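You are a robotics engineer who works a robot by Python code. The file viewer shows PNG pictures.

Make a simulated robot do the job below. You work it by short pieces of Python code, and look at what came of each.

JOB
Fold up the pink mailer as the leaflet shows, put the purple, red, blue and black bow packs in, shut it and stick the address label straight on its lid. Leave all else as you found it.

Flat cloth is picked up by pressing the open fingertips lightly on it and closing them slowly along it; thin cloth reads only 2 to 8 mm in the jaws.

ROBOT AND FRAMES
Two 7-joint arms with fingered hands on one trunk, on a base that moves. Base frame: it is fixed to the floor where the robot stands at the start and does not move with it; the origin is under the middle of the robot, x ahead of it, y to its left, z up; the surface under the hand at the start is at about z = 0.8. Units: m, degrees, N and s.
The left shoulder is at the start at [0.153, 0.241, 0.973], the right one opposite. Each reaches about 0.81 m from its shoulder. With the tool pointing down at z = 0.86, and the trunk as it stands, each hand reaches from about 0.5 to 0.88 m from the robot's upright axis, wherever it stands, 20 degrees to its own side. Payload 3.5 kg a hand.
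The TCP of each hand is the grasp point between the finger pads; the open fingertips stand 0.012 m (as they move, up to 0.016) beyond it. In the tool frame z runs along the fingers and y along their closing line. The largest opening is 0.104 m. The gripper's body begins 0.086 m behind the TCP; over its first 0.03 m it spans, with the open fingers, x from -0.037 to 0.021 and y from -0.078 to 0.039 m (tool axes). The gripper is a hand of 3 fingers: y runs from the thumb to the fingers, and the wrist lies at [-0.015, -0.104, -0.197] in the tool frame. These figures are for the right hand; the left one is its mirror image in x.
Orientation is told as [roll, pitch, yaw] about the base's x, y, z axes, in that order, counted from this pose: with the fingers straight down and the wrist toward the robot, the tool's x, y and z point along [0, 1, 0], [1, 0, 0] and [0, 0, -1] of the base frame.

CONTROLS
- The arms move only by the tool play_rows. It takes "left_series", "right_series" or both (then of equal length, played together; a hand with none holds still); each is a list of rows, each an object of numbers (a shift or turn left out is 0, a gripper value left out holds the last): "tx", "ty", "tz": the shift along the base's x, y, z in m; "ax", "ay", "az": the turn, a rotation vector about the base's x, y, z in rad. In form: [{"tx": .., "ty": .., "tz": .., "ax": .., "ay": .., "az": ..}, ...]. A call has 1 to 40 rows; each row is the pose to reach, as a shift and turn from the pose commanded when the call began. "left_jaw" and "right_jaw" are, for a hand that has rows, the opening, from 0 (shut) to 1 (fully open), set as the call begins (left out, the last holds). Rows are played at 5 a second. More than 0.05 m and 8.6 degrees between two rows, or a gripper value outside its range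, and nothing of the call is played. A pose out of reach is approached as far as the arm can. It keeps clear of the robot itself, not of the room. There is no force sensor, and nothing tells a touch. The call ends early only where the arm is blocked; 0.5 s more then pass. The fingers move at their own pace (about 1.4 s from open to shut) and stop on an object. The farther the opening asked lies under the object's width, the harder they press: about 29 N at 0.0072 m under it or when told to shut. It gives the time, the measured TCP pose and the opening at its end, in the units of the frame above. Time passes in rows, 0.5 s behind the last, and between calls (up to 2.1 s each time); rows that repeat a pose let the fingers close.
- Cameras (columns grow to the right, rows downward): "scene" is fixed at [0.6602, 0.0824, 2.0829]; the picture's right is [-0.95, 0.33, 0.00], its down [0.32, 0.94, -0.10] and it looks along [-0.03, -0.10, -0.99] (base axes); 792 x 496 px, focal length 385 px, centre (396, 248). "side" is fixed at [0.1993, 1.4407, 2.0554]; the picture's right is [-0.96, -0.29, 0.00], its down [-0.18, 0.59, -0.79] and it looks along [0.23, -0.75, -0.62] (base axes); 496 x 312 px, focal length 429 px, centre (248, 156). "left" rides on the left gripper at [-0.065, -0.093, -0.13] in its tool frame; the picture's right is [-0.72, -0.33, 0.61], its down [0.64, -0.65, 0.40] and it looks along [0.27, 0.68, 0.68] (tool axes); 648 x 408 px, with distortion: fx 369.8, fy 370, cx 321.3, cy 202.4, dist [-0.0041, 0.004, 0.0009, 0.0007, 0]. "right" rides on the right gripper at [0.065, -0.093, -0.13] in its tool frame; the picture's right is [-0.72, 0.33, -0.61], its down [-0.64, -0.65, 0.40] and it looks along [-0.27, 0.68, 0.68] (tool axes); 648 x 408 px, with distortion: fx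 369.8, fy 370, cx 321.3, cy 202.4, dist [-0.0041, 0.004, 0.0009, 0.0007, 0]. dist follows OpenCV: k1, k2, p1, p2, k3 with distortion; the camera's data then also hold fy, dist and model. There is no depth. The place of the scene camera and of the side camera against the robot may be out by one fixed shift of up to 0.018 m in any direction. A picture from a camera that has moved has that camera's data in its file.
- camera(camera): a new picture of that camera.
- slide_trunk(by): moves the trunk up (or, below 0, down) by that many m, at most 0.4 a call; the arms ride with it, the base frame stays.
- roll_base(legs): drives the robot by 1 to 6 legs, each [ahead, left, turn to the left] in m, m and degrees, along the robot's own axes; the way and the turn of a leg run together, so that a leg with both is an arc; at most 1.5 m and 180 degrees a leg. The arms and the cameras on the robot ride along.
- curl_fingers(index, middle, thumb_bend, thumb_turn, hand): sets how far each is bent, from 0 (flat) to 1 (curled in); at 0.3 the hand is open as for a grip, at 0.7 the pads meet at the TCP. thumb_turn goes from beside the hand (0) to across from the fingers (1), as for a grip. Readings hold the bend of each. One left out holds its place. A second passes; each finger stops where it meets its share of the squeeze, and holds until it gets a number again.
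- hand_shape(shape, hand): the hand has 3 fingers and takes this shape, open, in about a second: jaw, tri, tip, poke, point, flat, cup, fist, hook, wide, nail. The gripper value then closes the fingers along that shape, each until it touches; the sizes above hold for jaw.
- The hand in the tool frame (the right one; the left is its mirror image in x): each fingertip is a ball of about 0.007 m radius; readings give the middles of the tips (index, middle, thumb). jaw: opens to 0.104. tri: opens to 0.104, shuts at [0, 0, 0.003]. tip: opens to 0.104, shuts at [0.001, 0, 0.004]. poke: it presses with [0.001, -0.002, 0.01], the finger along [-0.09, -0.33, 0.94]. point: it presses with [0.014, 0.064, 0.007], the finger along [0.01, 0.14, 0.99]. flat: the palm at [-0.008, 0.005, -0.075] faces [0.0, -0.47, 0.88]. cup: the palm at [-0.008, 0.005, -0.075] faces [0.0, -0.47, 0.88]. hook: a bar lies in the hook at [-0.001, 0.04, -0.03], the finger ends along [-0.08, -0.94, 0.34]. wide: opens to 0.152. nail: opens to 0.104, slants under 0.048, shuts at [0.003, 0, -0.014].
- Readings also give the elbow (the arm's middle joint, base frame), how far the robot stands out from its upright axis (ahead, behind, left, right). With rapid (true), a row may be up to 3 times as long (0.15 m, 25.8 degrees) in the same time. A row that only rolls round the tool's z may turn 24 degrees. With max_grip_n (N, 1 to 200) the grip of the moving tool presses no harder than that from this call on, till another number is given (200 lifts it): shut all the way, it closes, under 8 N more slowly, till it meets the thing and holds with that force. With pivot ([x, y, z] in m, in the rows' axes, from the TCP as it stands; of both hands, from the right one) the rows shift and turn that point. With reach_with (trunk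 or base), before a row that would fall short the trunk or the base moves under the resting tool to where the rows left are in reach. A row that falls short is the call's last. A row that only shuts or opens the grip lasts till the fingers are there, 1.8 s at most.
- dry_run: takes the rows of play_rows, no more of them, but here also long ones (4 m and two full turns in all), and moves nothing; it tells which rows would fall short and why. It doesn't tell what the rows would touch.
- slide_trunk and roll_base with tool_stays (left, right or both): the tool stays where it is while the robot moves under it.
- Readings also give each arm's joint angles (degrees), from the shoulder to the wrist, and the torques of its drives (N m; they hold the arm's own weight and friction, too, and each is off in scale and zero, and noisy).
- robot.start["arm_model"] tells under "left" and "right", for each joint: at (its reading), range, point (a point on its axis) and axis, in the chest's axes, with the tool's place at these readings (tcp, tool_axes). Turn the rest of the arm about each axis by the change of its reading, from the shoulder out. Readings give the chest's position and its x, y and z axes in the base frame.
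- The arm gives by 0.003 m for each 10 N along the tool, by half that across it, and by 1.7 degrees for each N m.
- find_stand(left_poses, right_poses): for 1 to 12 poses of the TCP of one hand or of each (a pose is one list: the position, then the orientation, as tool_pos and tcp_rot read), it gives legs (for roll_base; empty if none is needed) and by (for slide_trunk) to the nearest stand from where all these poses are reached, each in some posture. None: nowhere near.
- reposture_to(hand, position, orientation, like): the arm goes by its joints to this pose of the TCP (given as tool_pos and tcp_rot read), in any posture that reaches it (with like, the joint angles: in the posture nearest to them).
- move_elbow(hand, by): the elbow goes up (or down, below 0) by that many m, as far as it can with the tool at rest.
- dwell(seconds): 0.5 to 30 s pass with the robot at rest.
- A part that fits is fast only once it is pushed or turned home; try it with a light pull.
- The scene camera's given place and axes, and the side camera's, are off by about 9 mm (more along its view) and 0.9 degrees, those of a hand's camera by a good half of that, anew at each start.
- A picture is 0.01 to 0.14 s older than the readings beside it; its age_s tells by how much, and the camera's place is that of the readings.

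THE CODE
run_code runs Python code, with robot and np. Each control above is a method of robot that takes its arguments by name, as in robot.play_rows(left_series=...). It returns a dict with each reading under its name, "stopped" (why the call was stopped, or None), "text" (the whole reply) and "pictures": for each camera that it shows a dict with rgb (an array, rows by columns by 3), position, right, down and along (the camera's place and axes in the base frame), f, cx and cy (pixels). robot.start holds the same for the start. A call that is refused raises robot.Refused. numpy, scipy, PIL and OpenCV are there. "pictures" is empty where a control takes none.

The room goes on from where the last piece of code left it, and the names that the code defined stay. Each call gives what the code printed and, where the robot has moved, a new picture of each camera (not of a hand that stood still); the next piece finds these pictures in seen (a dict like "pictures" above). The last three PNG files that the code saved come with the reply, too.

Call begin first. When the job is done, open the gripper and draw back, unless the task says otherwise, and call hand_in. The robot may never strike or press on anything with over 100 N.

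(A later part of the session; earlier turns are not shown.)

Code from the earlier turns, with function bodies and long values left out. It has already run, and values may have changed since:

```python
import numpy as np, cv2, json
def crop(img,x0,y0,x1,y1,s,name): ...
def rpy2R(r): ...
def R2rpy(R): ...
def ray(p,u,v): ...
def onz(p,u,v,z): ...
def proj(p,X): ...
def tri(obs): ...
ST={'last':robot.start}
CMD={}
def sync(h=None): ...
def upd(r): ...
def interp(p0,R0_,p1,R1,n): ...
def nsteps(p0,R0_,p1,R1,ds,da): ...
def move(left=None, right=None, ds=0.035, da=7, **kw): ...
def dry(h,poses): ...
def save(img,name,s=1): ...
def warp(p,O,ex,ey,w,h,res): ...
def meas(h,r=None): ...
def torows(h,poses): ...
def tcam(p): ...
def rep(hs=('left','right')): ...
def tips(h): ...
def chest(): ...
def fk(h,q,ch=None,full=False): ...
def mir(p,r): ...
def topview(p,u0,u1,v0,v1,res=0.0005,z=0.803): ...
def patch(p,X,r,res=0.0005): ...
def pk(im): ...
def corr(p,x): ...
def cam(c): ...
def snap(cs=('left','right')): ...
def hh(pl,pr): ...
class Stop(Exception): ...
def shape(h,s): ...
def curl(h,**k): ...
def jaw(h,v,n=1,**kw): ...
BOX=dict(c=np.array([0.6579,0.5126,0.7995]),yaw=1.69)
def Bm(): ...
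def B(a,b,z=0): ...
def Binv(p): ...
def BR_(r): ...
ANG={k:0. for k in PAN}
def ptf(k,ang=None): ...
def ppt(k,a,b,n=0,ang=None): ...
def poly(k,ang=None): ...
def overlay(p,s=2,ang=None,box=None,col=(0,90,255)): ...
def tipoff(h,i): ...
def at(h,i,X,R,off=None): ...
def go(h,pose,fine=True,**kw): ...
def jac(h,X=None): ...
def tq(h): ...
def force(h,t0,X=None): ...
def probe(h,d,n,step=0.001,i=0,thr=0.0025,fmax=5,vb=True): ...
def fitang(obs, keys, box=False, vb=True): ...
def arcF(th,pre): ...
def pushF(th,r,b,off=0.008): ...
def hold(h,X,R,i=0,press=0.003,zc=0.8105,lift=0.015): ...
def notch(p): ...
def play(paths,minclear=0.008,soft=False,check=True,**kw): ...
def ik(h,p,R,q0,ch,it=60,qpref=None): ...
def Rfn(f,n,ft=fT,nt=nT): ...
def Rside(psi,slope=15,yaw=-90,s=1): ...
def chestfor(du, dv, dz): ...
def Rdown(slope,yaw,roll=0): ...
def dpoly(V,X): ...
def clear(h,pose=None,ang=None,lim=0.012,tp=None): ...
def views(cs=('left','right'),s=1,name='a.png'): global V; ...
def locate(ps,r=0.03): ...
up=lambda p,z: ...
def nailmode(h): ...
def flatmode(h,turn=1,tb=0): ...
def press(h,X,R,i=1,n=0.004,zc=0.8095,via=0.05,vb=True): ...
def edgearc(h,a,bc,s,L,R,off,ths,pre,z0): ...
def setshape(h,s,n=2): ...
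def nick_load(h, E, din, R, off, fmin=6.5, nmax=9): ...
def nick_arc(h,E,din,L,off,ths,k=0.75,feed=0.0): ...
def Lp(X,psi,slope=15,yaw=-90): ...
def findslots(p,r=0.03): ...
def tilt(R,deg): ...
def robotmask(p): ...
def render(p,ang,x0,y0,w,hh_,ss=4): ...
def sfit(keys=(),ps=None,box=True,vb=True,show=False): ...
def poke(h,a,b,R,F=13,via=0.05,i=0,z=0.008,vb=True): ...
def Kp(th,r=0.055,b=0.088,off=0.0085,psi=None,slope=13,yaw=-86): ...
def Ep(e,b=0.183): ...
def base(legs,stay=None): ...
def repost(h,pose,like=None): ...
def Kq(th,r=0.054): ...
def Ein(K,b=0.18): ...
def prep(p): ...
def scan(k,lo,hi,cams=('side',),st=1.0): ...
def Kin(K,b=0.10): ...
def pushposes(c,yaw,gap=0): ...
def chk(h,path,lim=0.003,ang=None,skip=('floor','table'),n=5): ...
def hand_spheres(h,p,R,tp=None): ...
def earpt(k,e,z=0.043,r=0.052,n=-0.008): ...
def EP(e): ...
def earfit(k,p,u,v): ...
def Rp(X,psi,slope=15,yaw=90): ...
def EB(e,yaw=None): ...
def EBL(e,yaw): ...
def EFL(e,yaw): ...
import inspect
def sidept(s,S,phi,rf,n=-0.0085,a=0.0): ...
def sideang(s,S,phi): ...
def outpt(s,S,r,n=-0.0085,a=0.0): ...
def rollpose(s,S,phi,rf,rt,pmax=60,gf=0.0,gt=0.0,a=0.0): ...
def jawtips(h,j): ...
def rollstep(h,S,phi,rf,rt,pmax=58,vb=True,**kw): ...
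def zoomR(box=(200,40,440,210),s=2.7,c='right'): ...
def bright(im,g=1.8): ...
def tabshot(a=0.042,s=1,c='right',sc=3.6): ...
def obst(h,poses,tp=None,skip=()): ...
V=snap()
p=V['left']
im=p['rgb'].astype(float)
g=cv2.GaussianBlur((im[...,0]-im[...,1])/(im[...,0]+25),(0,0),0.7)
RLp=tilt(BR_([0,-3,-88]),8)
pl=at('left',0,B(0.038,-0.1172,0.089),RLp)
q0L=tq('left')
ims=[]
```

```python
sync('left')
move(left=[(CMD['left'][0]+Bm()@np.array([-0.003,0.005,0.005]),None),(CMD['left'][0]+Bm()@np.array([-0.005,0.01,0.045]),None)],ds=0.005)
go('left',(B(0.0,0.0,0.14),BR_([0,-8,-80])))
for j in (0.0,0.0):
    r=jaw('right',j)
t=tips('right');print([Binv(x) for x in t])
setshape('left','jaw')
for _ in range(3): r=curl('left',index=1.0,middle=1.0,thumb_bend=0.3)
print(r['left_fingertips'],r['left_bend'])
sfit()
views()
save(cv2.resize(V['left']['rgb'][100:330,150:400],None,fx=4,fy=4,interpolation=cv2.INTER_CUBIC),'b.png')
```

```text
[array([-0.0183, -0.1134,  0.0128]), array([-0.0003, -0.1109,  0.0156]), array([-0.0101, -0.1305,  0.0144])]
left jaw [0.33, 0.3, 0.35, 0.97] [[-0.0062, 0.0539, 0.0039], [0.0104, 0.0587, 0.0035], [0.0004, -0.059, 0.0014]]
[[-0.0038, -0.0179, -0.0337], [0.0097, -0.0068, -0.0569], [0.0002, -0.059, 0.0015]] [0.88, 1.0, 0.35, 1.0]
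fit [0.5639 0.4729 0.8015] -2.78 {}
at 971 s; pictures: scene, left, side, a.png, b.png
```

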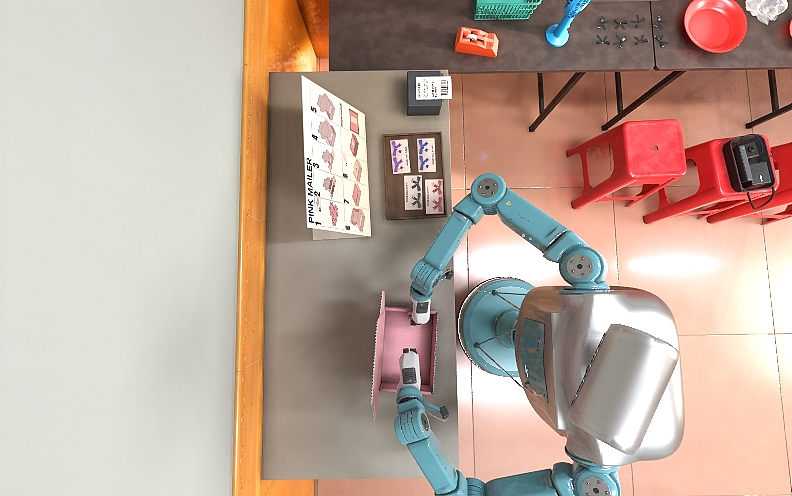

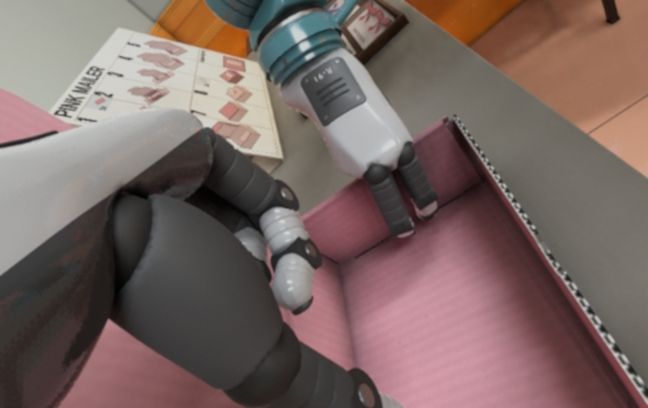

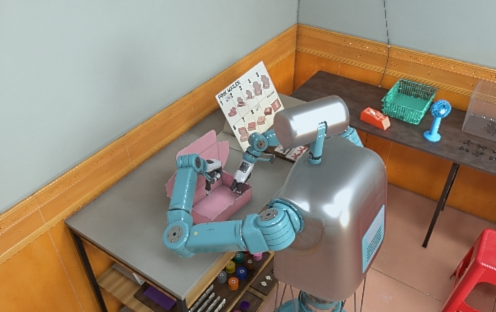

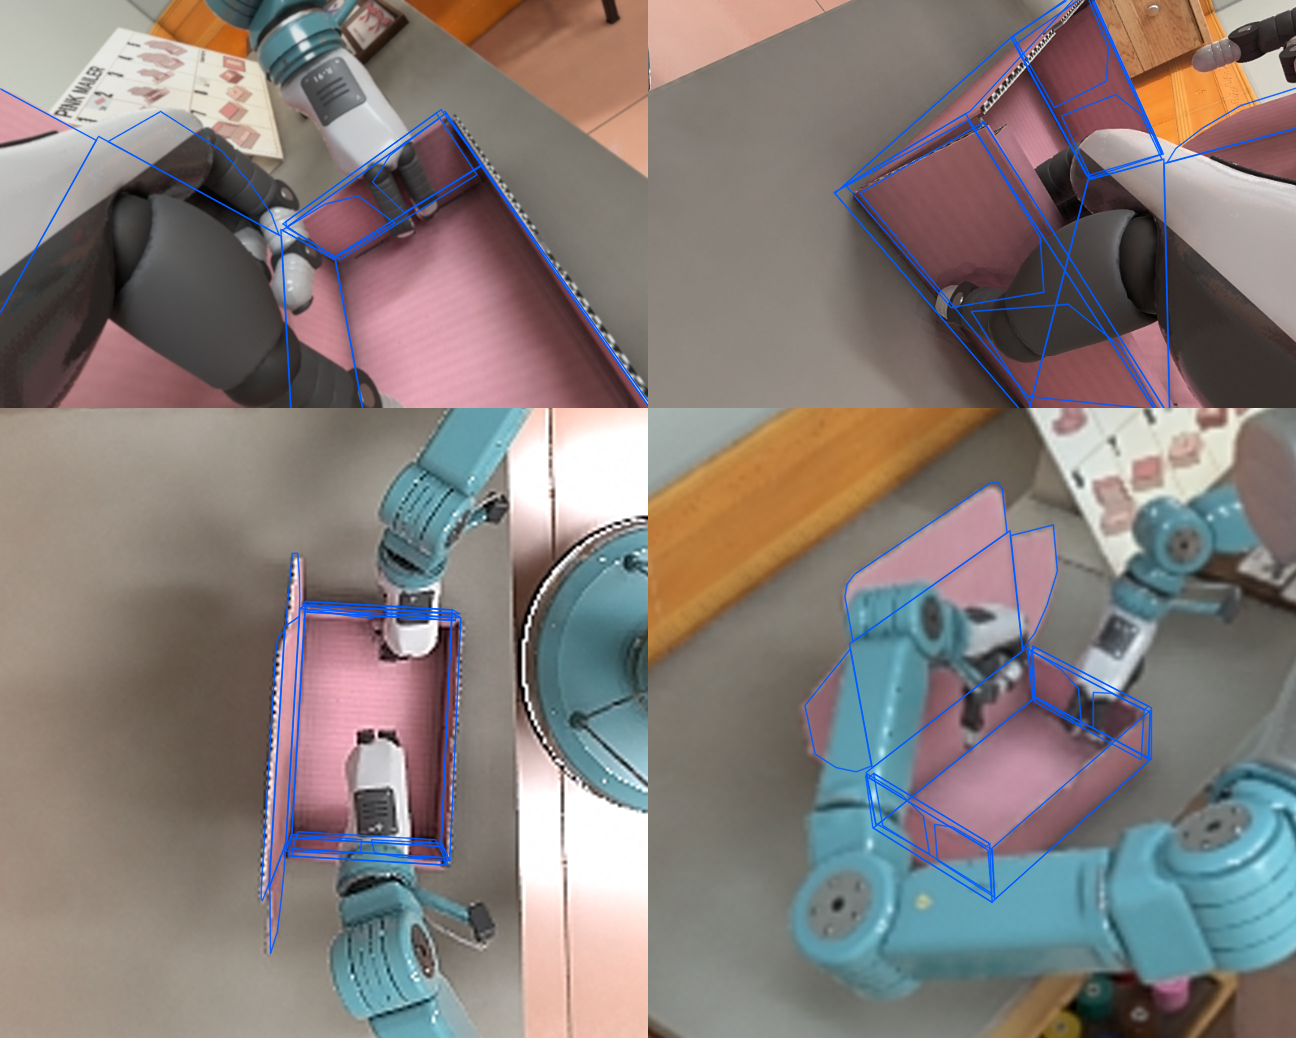

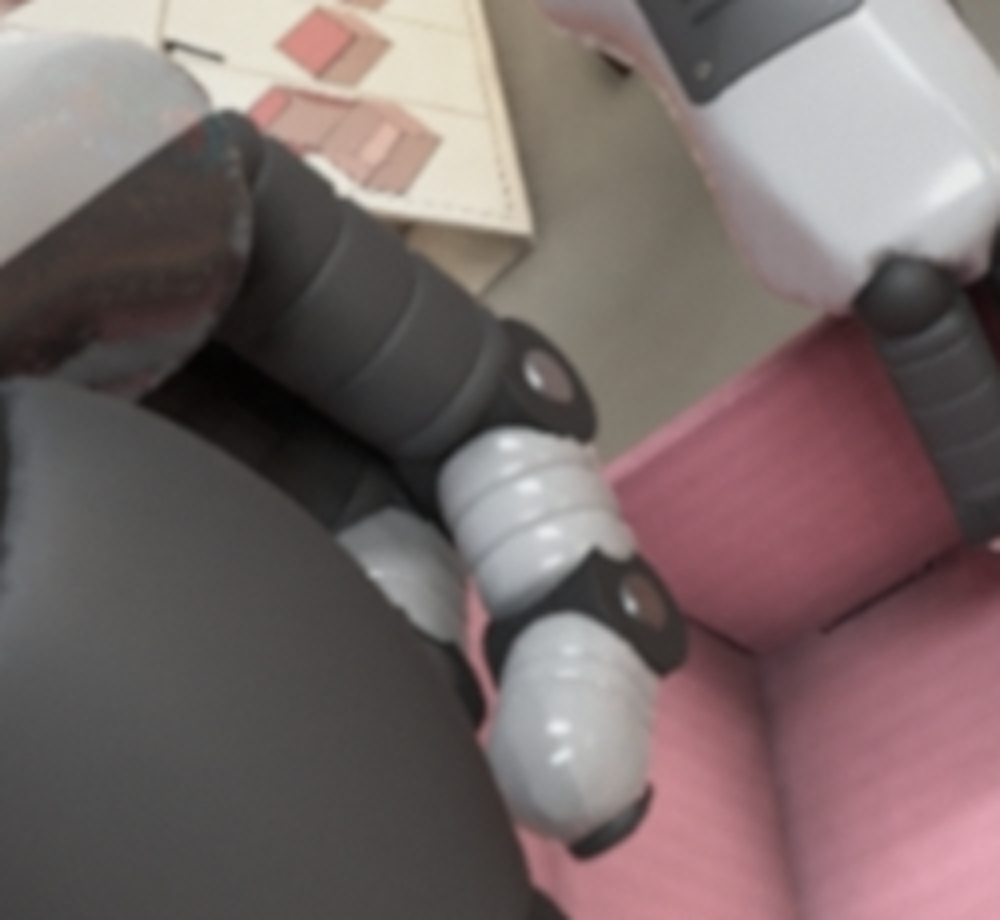

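```python
for _ in range(2): r=curl('left',index=1.0,middle=1.0)
print(r['left_fingertips'],r['left_bend'])
p=V['left'];pm,Rm=meas('left')
def ontoolx(p,u,v,x,h='left'):
    pm,Rm=meas(h);o=Rm.T@(p['position']-pm);d=Rm.T@ray(p,u,v)
    return o+d*(x-o[0])/d[0]
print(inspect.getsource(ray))
for x in (-0.012,-0.014,-0.016):
    print(x,ontoolx(p,287,195,x).round(4),ontoolx(p,311.3,250,x).round(4))
save(cv2.resize(cam('left')['rgb'][100:330,150:400],None,fx=4,fy=4,interpolation=cv2.INTER_CUBIC),'b.png')
```

```text
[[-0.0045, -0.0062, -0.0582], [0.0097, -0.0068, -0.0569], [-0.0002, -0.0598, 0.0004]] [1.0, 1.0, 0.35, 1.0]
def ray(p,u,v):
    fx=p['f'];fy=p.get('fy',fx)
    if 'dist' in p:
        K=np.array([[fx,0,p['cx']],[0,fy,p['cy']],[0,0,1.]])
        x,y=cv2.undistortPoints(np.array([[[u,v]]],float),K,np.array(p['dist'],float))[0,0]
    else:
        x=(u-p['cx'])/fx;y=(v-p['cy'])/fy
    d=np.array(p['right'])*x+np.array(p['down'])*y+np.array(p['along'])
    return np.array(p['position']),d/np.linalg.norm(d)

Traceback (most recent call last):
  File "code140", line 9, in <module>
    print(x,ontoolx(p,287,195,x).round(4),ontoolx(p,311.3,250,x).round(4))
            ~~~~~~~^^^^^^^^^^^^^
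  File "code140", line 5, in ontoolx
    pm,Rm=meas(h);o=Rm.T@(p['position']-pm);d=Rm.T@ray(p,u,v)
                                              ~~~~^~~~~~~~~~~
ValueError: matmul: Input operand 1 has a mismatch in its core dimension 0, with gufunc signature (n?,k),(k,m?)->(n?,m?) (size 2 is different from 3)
at 973 s; pictures: scene, left, side
```

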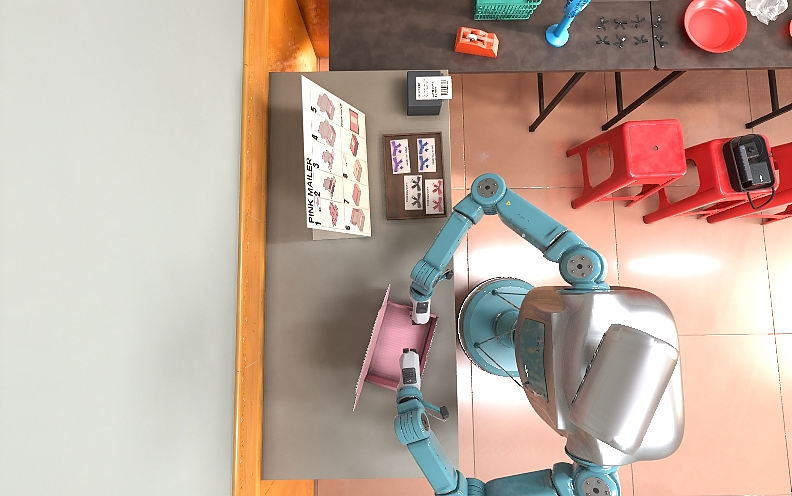

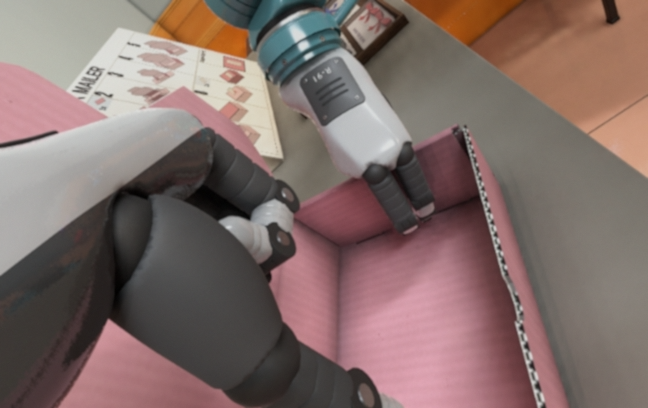

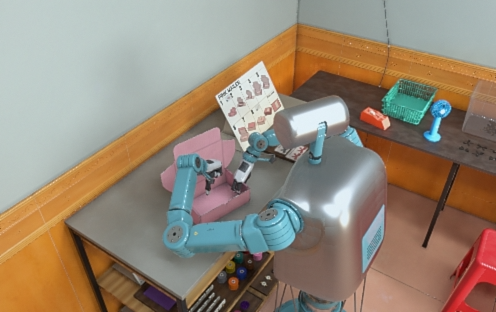

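```python
print(ST['last']['right_fingertips'],ST['last']['right_bend']);rep()
for j in (0.11,0.11):
    r=jaw('right',j);print(r['right_fingertips'],r['right_bend'])
upd(robot.dwell(seconds=2));print(ST['last']['right_fingertips'])
def ontoolx(p,u,v,x,h='left'):
    pm,Rm=meas(h);o,d=ray(p,u,v);o=Rm.T@(o-pm);d=Rm.T@d
    return o+d*(x-o[0])/d[0]
p=cam('left')
for x in (-0.012,-0.014):
    print(x,ontoolx(p,287,195,x).round(4),ontoolx(p,311.3,250,x).round(4),ontoolx(p,284,238,x).round(4))
BOX['yaw']=-12;BOX['c'][:2]=[0.585,0.472];sfit()
views()
```

```text
[[0.0036, 0.0111, 0.0037], [-0.0104, 0.007, 0.0022], [0.0058, -0.008, 0.0024]] [0.68, 0.71, 0.69, 0.99]
left pos [0.5645 0.4798 0.94  ] rpy [ -0.3  -7.9 -83.7] gap 0.0651 err [-0.0003 -0.0001 -0.0015] aerr [0.1 0.3 0.3] 
   q [74.6, 25.9, -60.1, 97.1, 85.8, -67.9, -23.5] elb [0.4127 0.8314 1.0411] bend [1.0, 1.0, 0.35, 1.0]
right pos [0.5452 0.3595 0.8185] rpy [-12.1  -0.1  92.5] gap 0.0049 err [ 0.0015 -0.001  -0.001 ] aerr [ 0.1 -0.1 -0.2] 
   q [65.9, 48.0, -71.5, 108.0, 81.8, -53.4, -44.5] elb [0.3518 0.033  1.0308] bend [0.68, 0.71, 0.69, 0.99]
[[0.0032, 0.0138, 0.0042], [-0.0102, 0.0102, 0.0021], [0.0062, -0.0111, 0.0016]] [0.65, 0.69, 0.66, 0.99]
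[[0.0059, 0.0135, 0.0028], [-0.0111, 0.0099, 0.0034], [0.0034, -0.0097, 0.0028]] [0.65, 0.68, 0.66, 1.0]
[[0.0061, 0.0151, 0.0036], [-0.0103, 0.0106, 0.0031], [0.002, -0.0103, 0.0028]]
-0.012 [-0.012   0.0344 -0.0188] [-0.012   0.001  -0.0172] [-0.012   0.0001 -0.0337]
-0.014 [-0.014   0.0301 -0.0225] [-0.014  -0.0022 -0.021 ] [-0.014  -0.0031 -0.0369]
fit [0.5979 0.4659 0.8015] -21.41 {}
at 977 s; pictures: scene, right, side, a.png
```

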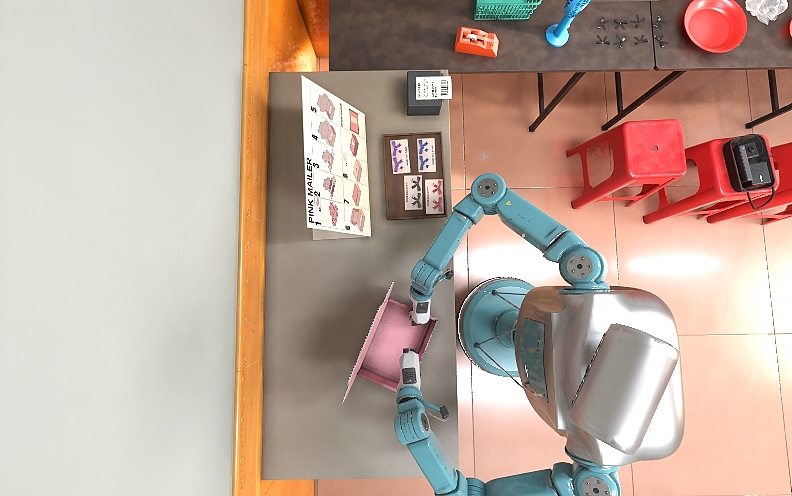

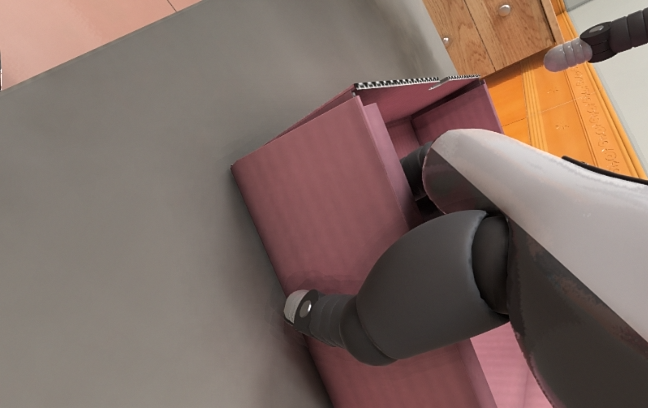

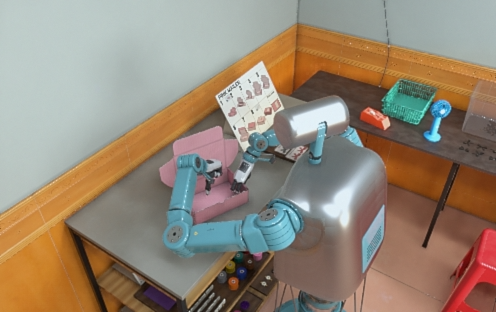

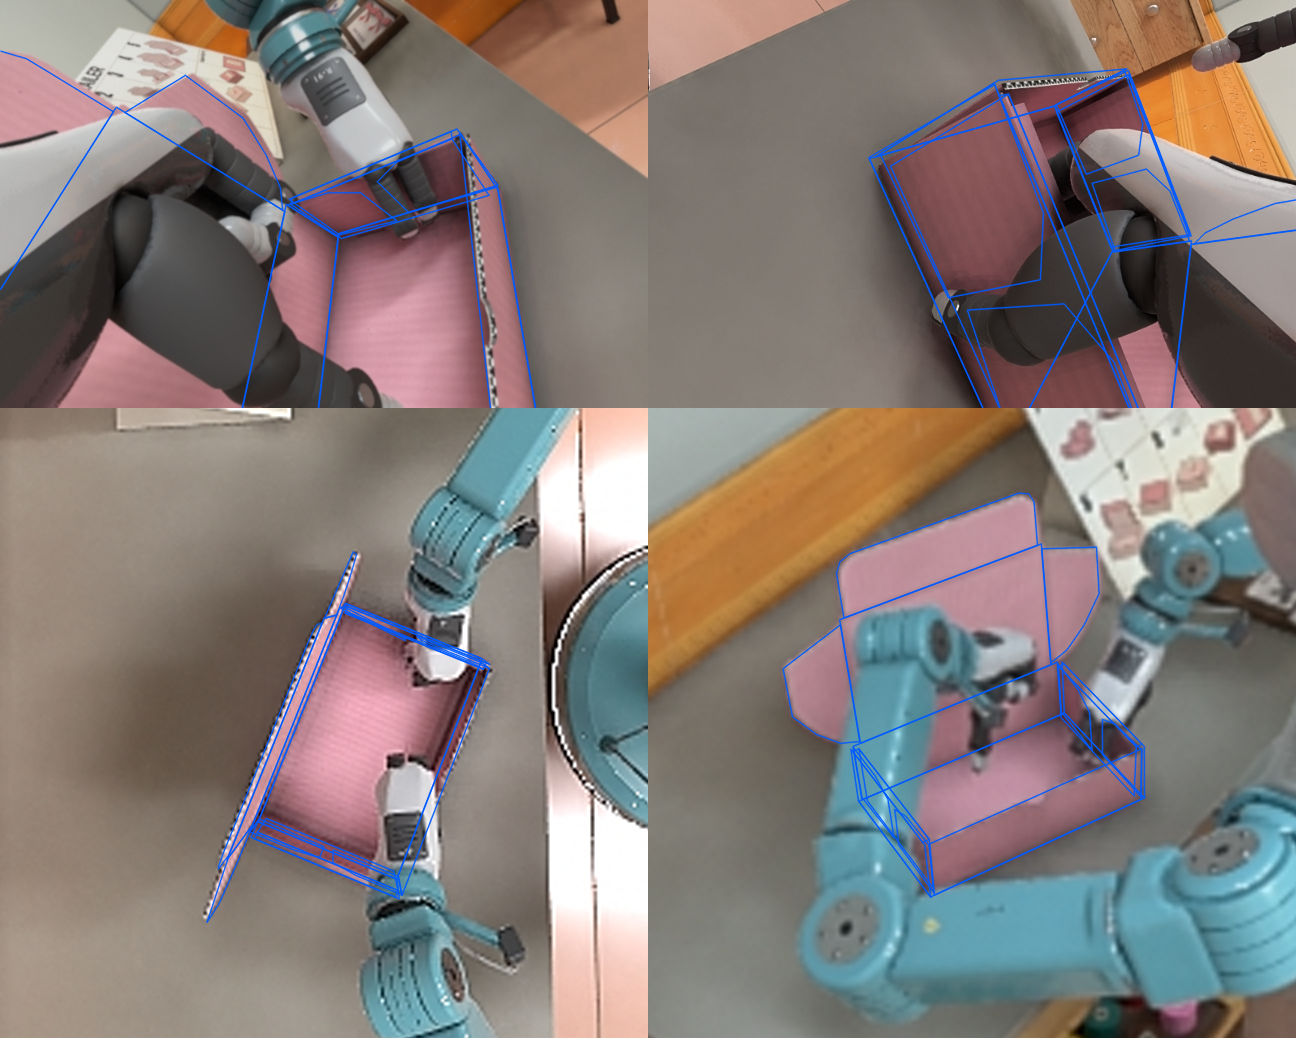

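```python
r=curl('right',middle=0.55,index=0.665,thumb_bend=0.665);r=curl('right',middle=0.55)
print(r['right_fingertips'],r['right_bend'])
for _ in range(2): r=curl('left',index=0.89,middle=0.89)
print(r['left_fingertips'],r['left_bend'])
sfit()
t=tips('right');piv=(t[0]+t[2])/2;pb=Binv(piv);print(pb)
def boxat(yaw,pb=np.array([-0.0135,-0.1207])):
    y=np.radians(yaw);Q=np.array([[np.cos(y),-np.sin(y)],[np.sin(y),np.cos(y)]])
    return dict(c=np.r_[piv[:2]-Q@pb,0.8015],yaw=yaw)
b0=dict(BOX);y0=BOX['yaw']
path=[]
for yw,a,z in [(y0,-0.04,0.12),(y0,-0.04,0.05)]+[(y,-0.0695,0.05) for y in np.linspace(y0,2.5,7)]:
    BOX.update(boxat(yw));path.append(at('left',2,B(a,0.07,z),rpy2R([0,-15,-82])))
    print(round(yw),clear('left',path[-1],None,0.004),round(hh(path[-1],CMD['right']),3))
BOX.update(b0)
print(dry('left',path)[:60])
```

```text
[[0.0043, 0.0224, 0.0041], [-0.011, 0.0276, 0.0041], [0.0006, -0.0023, 0.0006]] [0.58, 0.55, 0.72, 1.0]
[[-0.0051, -0.0159, -0.0362], [0.0095, -0.0143, -0.0366], [0.0001, -0.0592, 0.0009]] [0.89, 0.89, 0.35, 1.0]
fit [0.5953 0.4744 0.8015] -19.82 {}
[-0.0138 -0.1166  0.0138]
-20 [] 0.126
-20 [] 0.088
-20 ['F-thb24 0'] 0.088
-16 ['F-thb24 0'] 0.086
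-12 ['F-thb24 1'] 0.085
-9 ['F-thb24 1'] 0.084
-5 ['F-thb24 1'] 0.084
-1 ['F-thb24 1'] 0.083
2 ['F-thb24 1'] 0.081
every row is in reach
left fingertips at the last pose, as n
at 981 s; pictures: scene, left, side
```

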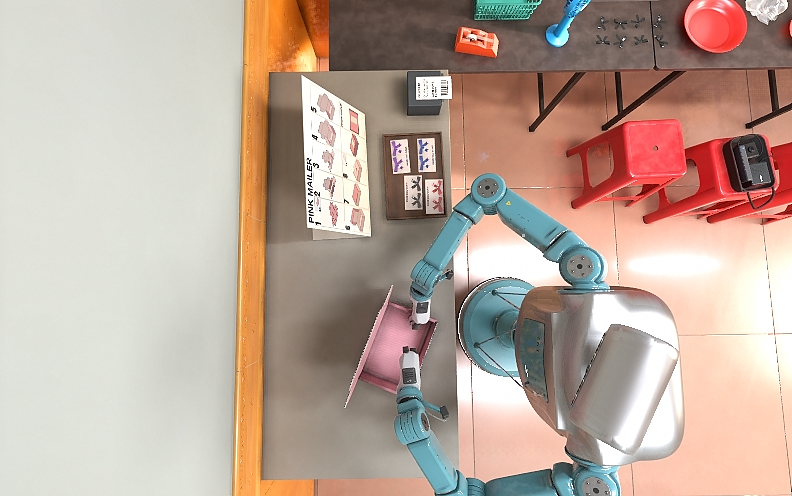

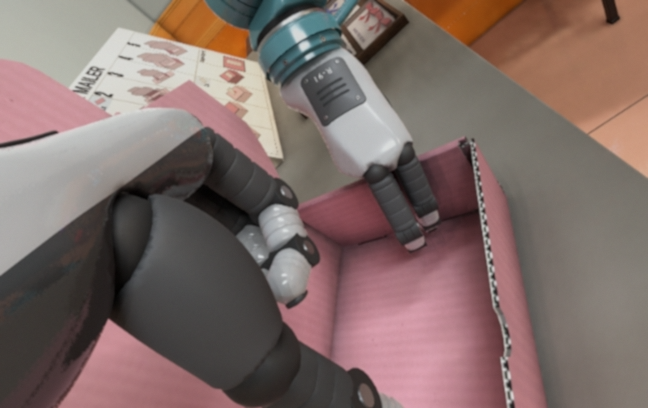

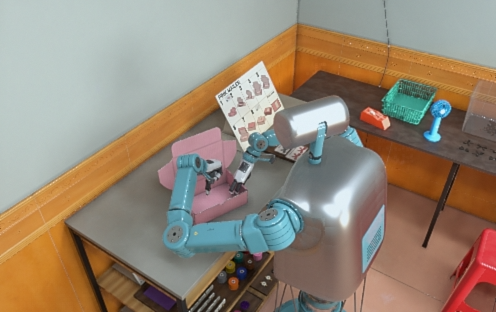

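```python
go('left',path[:2]);move(left=path[2:],ds=0.006)
BOX.update(boxat(2.5))
go('left',[(CMD['left'][0]+Bm()@np.array([0.02,0,0.0]),None),(CMD['left'][0]+Bm()@np.array([0.03,-0.02,0.07]),None)])
sfit();print(ST['last']['right_fingertips'],ST['last']['right_bend'],[Binv(x) for x in tips('right')])
views();save(tabshot(0.042,-1,'left',6),'b.png')
```

```text
fit [0.5495 0.4865 0.8015] 2.01 {}
[[0.0043, 0.0224, 0.0041], [-0.011, 0.0276, 0.0041], [0.0009, -0.0003, 0.0001]] [0.59, 0.55, 0.74, 1.0] [array([-0.0125, -0.1044,  0.0118]), array([ 0.0024, -0.0991,  0.015 ]), array([-0.0099, -0.1271,  0.0164])]
at 990 s; pictures: scene, left, side, a.png, b.png
```

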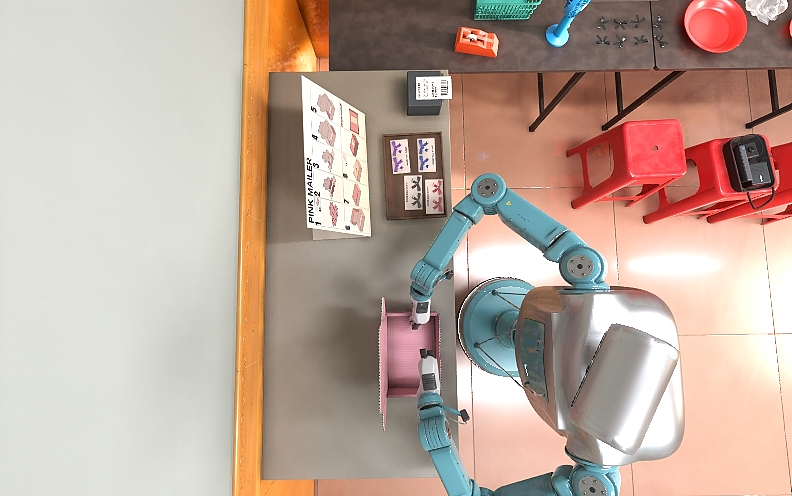

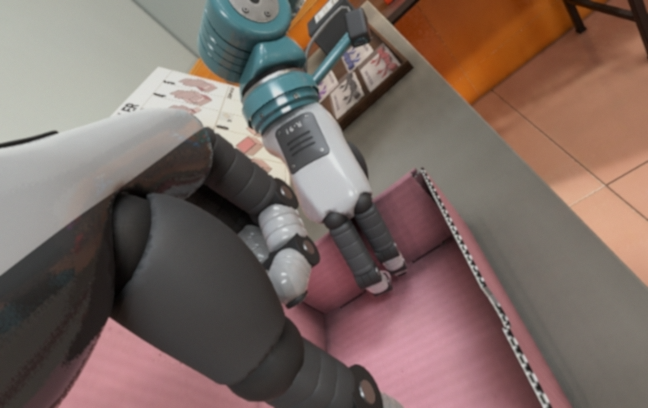

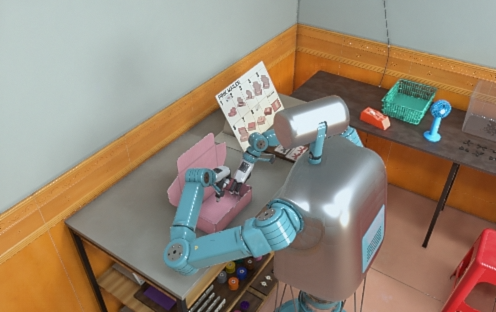

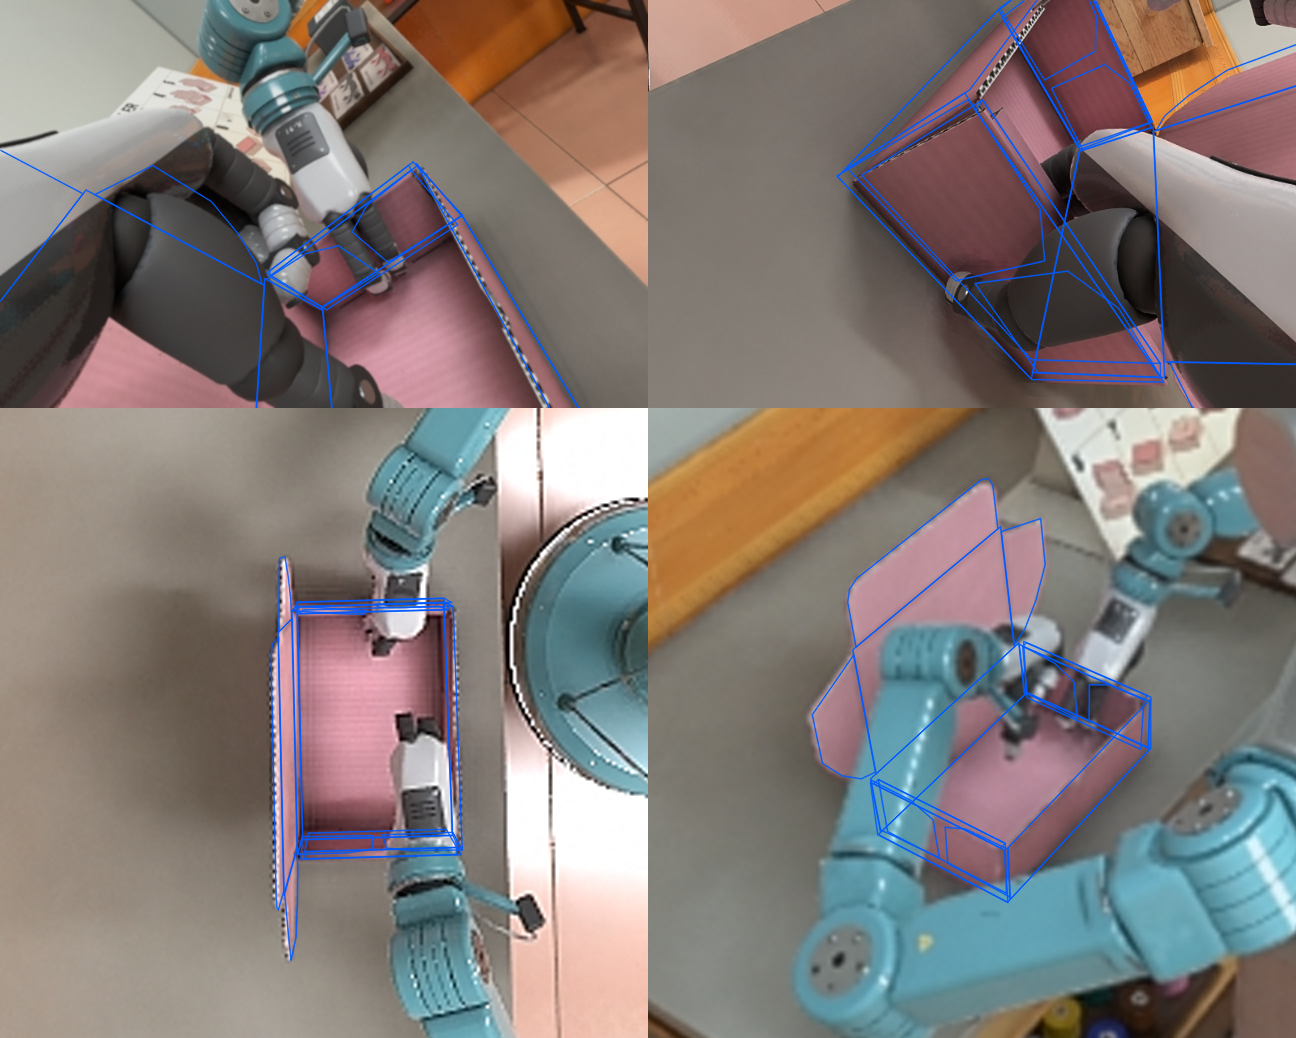

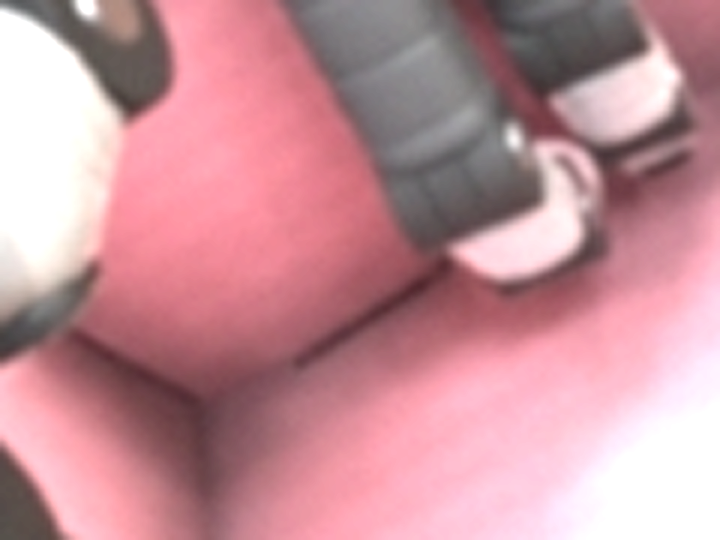

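```python
BOX['c'][:2]+=[0.003,0.005]
RLk=tilt(BR_([0,-2,-90]),7);offk=np.array([0.002,0.02,-0.012])
pl=at('left',0,B(0.046,-0.119,0.086),RLk,offk)
print(hh(pl,CMD['right']),hh(up(pl,-0.03),CMD['right']),chk('left',[up(pl,0.03),pl]))
go('left',[up(pl,0.03),pl])
V=snap();save(np.hstack([V['left']['rgb'],V['right']['rgb']]),'a.png');save(tabshot(0.042,-1,'left',6),'b.png')
print([Binv(x) for x in tips('right')])
```

```text
left contacts {} | every row is in reach
0.023216072996157324 0.018674822665578288 True
[array([-0.0157, -0.1093,  0.0119]), array([-0.0008, -0.1039,  0.0151]), array([-0.0125, -0.1323,  0.0168])]
at 992 s; pictures: scene, left, side, a.png, b.png
```

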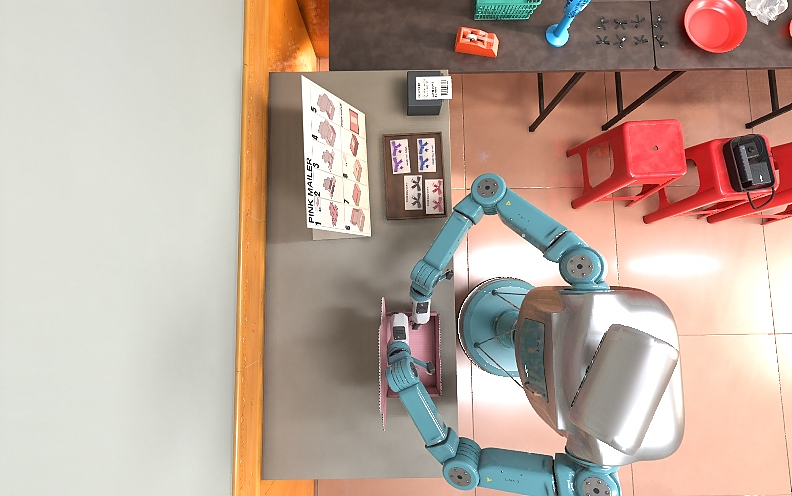

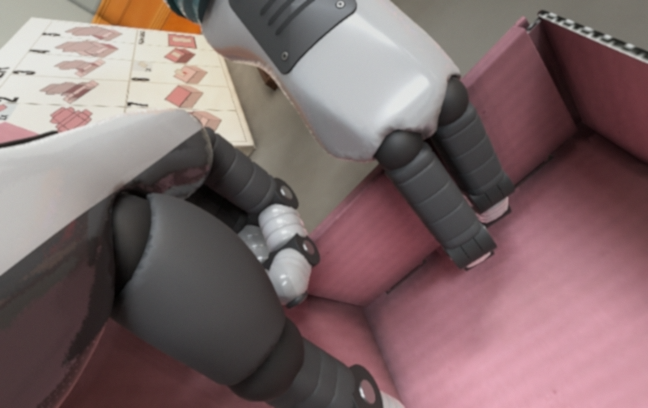

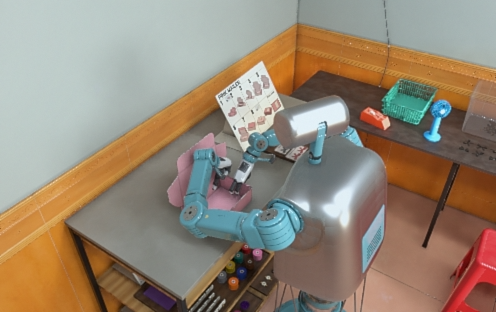

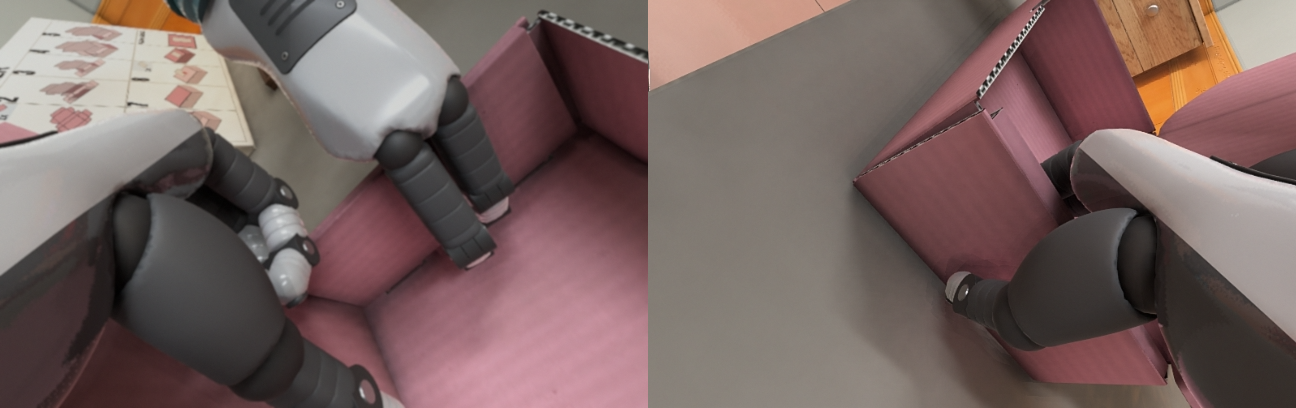

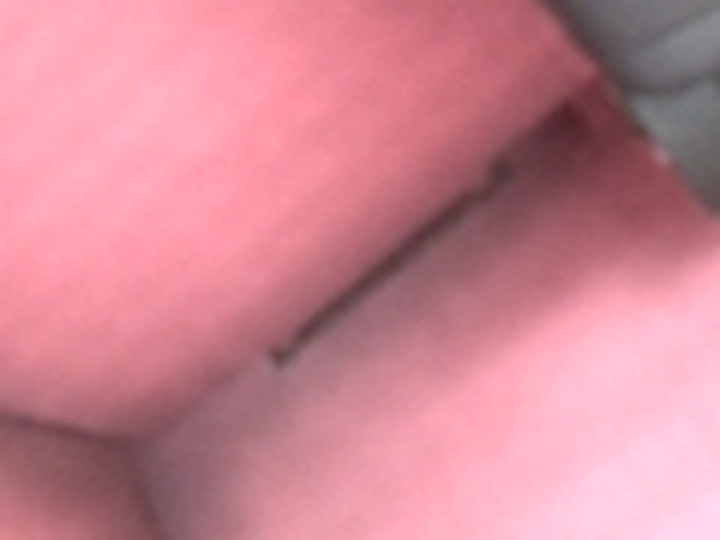

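```python
q0L=tq('left');ims=[]
for k in range(12):
    move(left=(CMD['left'][0]+Bm()@np.array([0,0.0003,-0.004]),None))
    pm,Rm=meas('left');Xk=pm+Rm@offk;Fz=force('left',q0L,Xk)
    print(Binv(Xk),Fz.round(1),ST['last']['left_bend'])
    if Fz[2]>2: ims.append(tabshot(0.042,-1,'left'))
    if Fz[2]>36 or Binv(Xk)[2]<0.066: break
while len(ims)<9: ims.append(ims[-1]*0)
ims=ims[-9:]
save(np.vstack([np.hstack(ims[:3]),np.hstack(ims[3:6]),np.hstack(ims[6:9])]),'b.png')
print([Binv(x) for x in tips('right')])
V=snap();save(np.hstack([V['left']['rgb'],V['right']['rgb']]),'a.png')
```

```text
[ 0.0466 -0.1185  0.0815] [0.3 0.1 0. ] [0.89, 0.89, 0.34, 1.0]
[ 0.0475 -0.1176  0.0786] [-0.   0.2  0.2] [0.89, 0.89, 0.34, 1.0]
[ 0.0449 -0.1158  0.0733] [0.2 0.4 0.6] [0.89, 0.89, 0.34, 1.0]
[ 0.0447 -0.1174  0.0684] [0.2 0.3 0.4] [0.89, 0.89, 0.34, 1.0]
[ 0.0447 -0.1152  0.0666] [0.2 1.  1.5] [0.89, 0.89, 0.34, 1.0]
[ 0.0458 -0.1177  0.0665] [-1.8  2.   5.5] [0.89, 0.89, 0.34, 1.0]
[ 0.0462 -0.1168  0.0653] [ 3.4  1.6 12.6] [0.89, 0.89, 0.34, 1.0]
[array([-0.0158, -0.1092,  0.0117]), array([-0.0009, -0.1039,  0.0149]), array([-0.0132, -0.1322,  0.016 ])]
at 995 s; pictures: scene, left, side, b.png, a.png
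```

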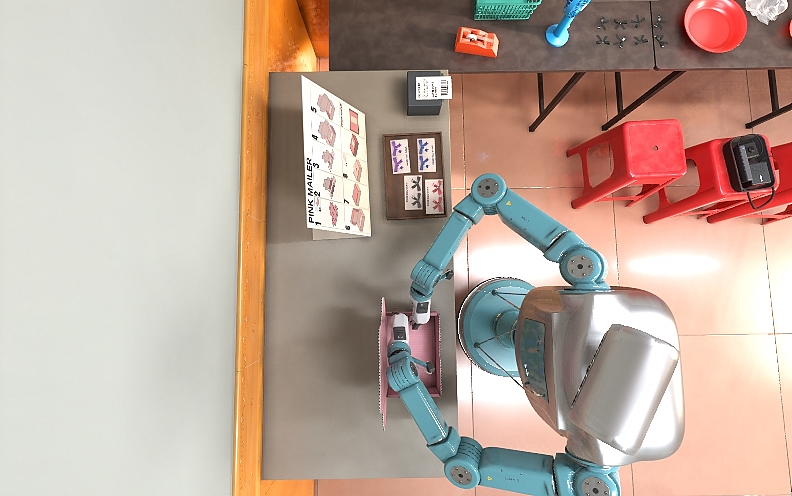

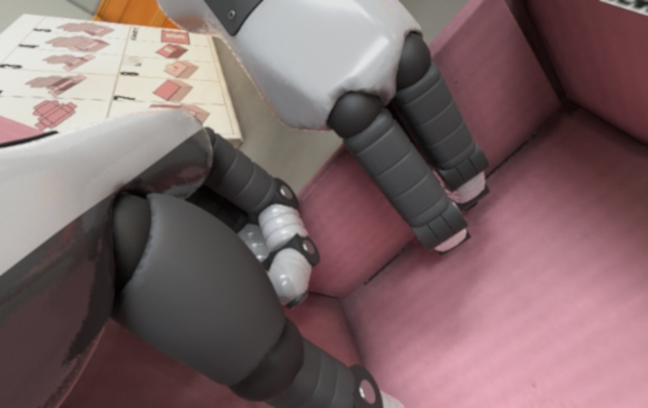

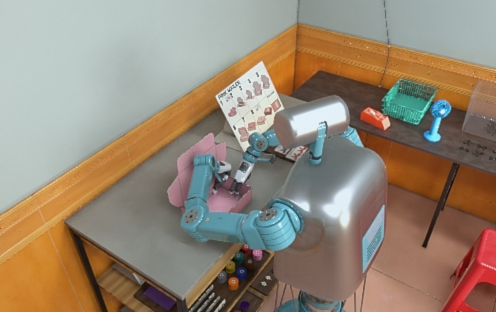

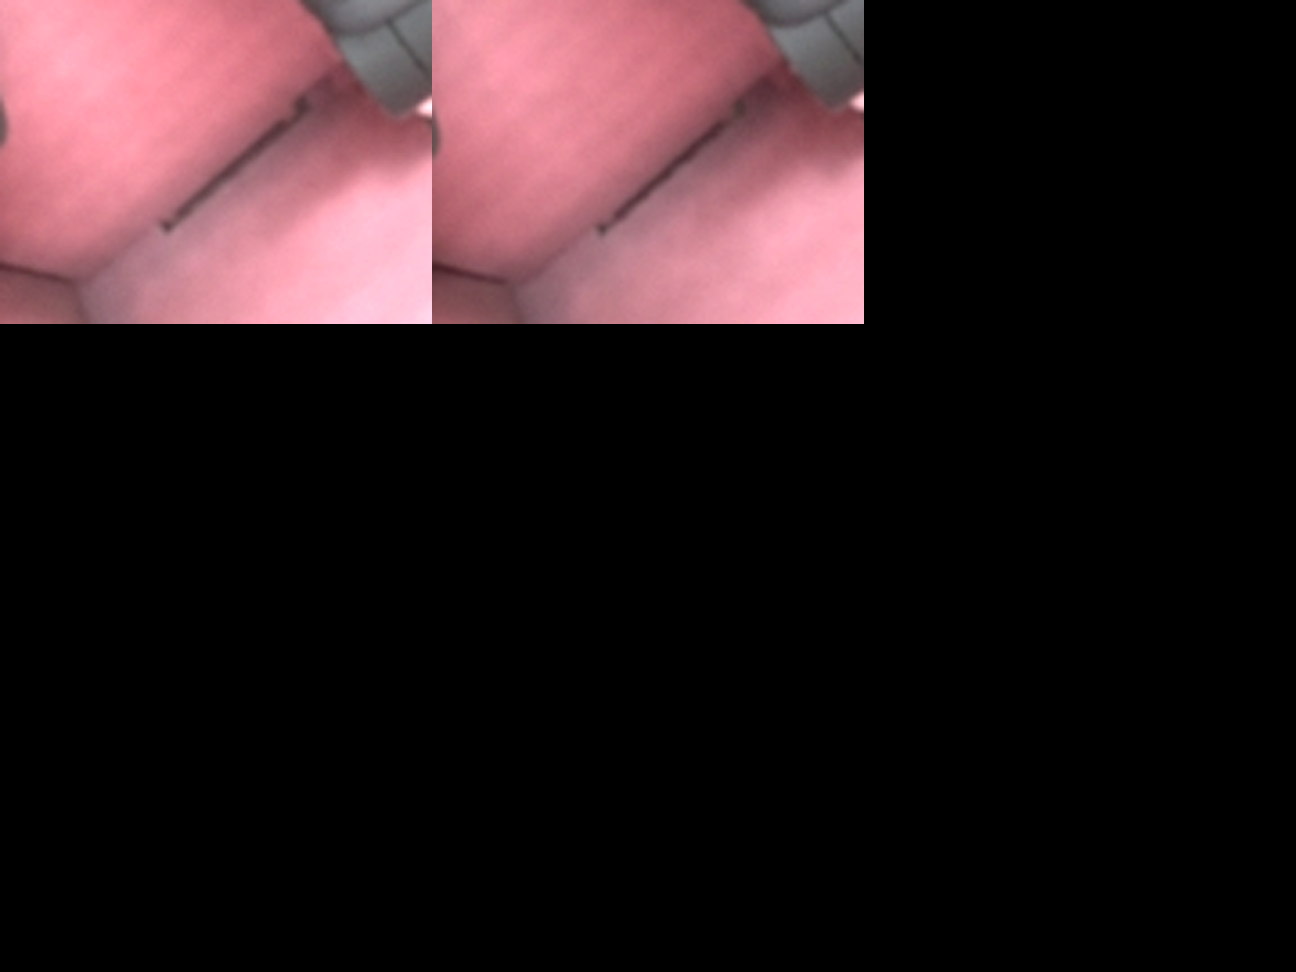

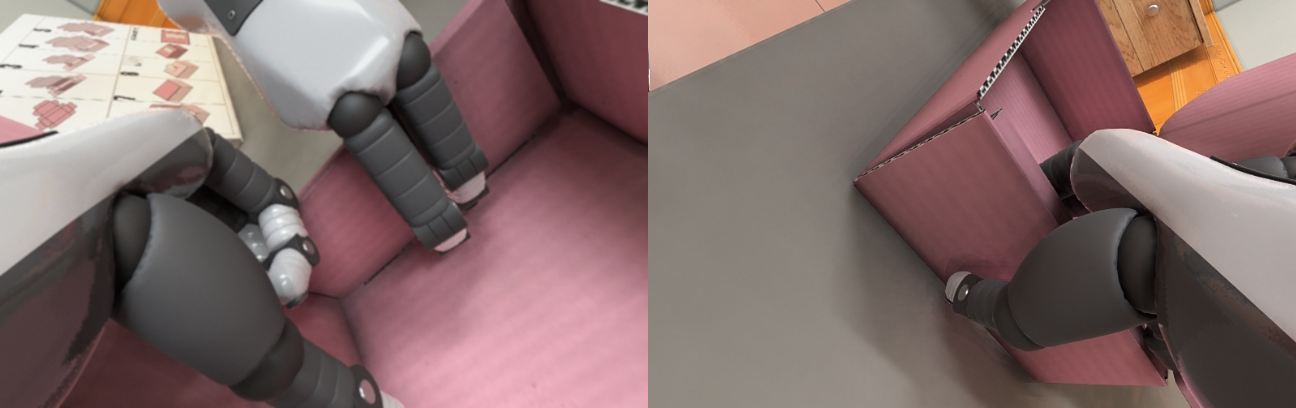

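```python
ims=[]
for k in range(6):
    move(left=(CMD['left'][0]+Bm()@np.array([0,0.0003,-0.004]),None))
    pm,Rm=meas('left');Xk=pm+Rm@offk;Fz=force('left',q0L,Xk)
    print(Binv(Xk),Fz.round(1),ST['last']['left_bend'])
    ims.append(tabshot(0.042,-1,'left'))
    if Fz[2]>36 or Binv(Xk)[2]<0.056: break
while len(ims)<6: ims.append(ims[-1]*0)
save(np.vstack([np.hstack(ims[:3]),np.hstack(ims[3:6])]),'b.png')
print([Binv(x) for x in tips('right')])
V=snap();save(np.hstack([V['left']['rgb'],V['right']['rgb']]),'a.png')
```

```text
[ 0.0446 -0.1176  0.0646] [-0.9  3.7 19.5] [0.89, 0.89, 0.34, 1.0]
LARGE ERR left 0.013821466245365281
[ 0.0446 -0.1178  0.0642] [-3.7  5.7 28. ] [0.89, 0.89, 0.34, 1.0]
LARGE ERR left 0.015316793055576488
[ 0.0465 -0.1169  0.0619] [ 1.2  5.3 29.6] [0.89, 0.89, 0.34, 1.0]
LARGE ERR left 0.019558100088752736
[ 0.0439 -0.1205  0.0615] [-2.4  2.  35.7] [0.89, 0.9, 0.34, 1.0]
LARGE ERR left 0.014971196619766584
[ 0.0467 -0.1154  0.0537] [-1.3  7.1 12.2] [0.89, 0.86, 0.34, 1.0]
[array([-0.0184, -0.1159,  0.0129]), array([-0.0031, -0.1044,  0.0173]), array([-0.0129, -0.1444,  0.0161])]
at 999 s; pictures: scene, right, left, side, b.png, a.png
```

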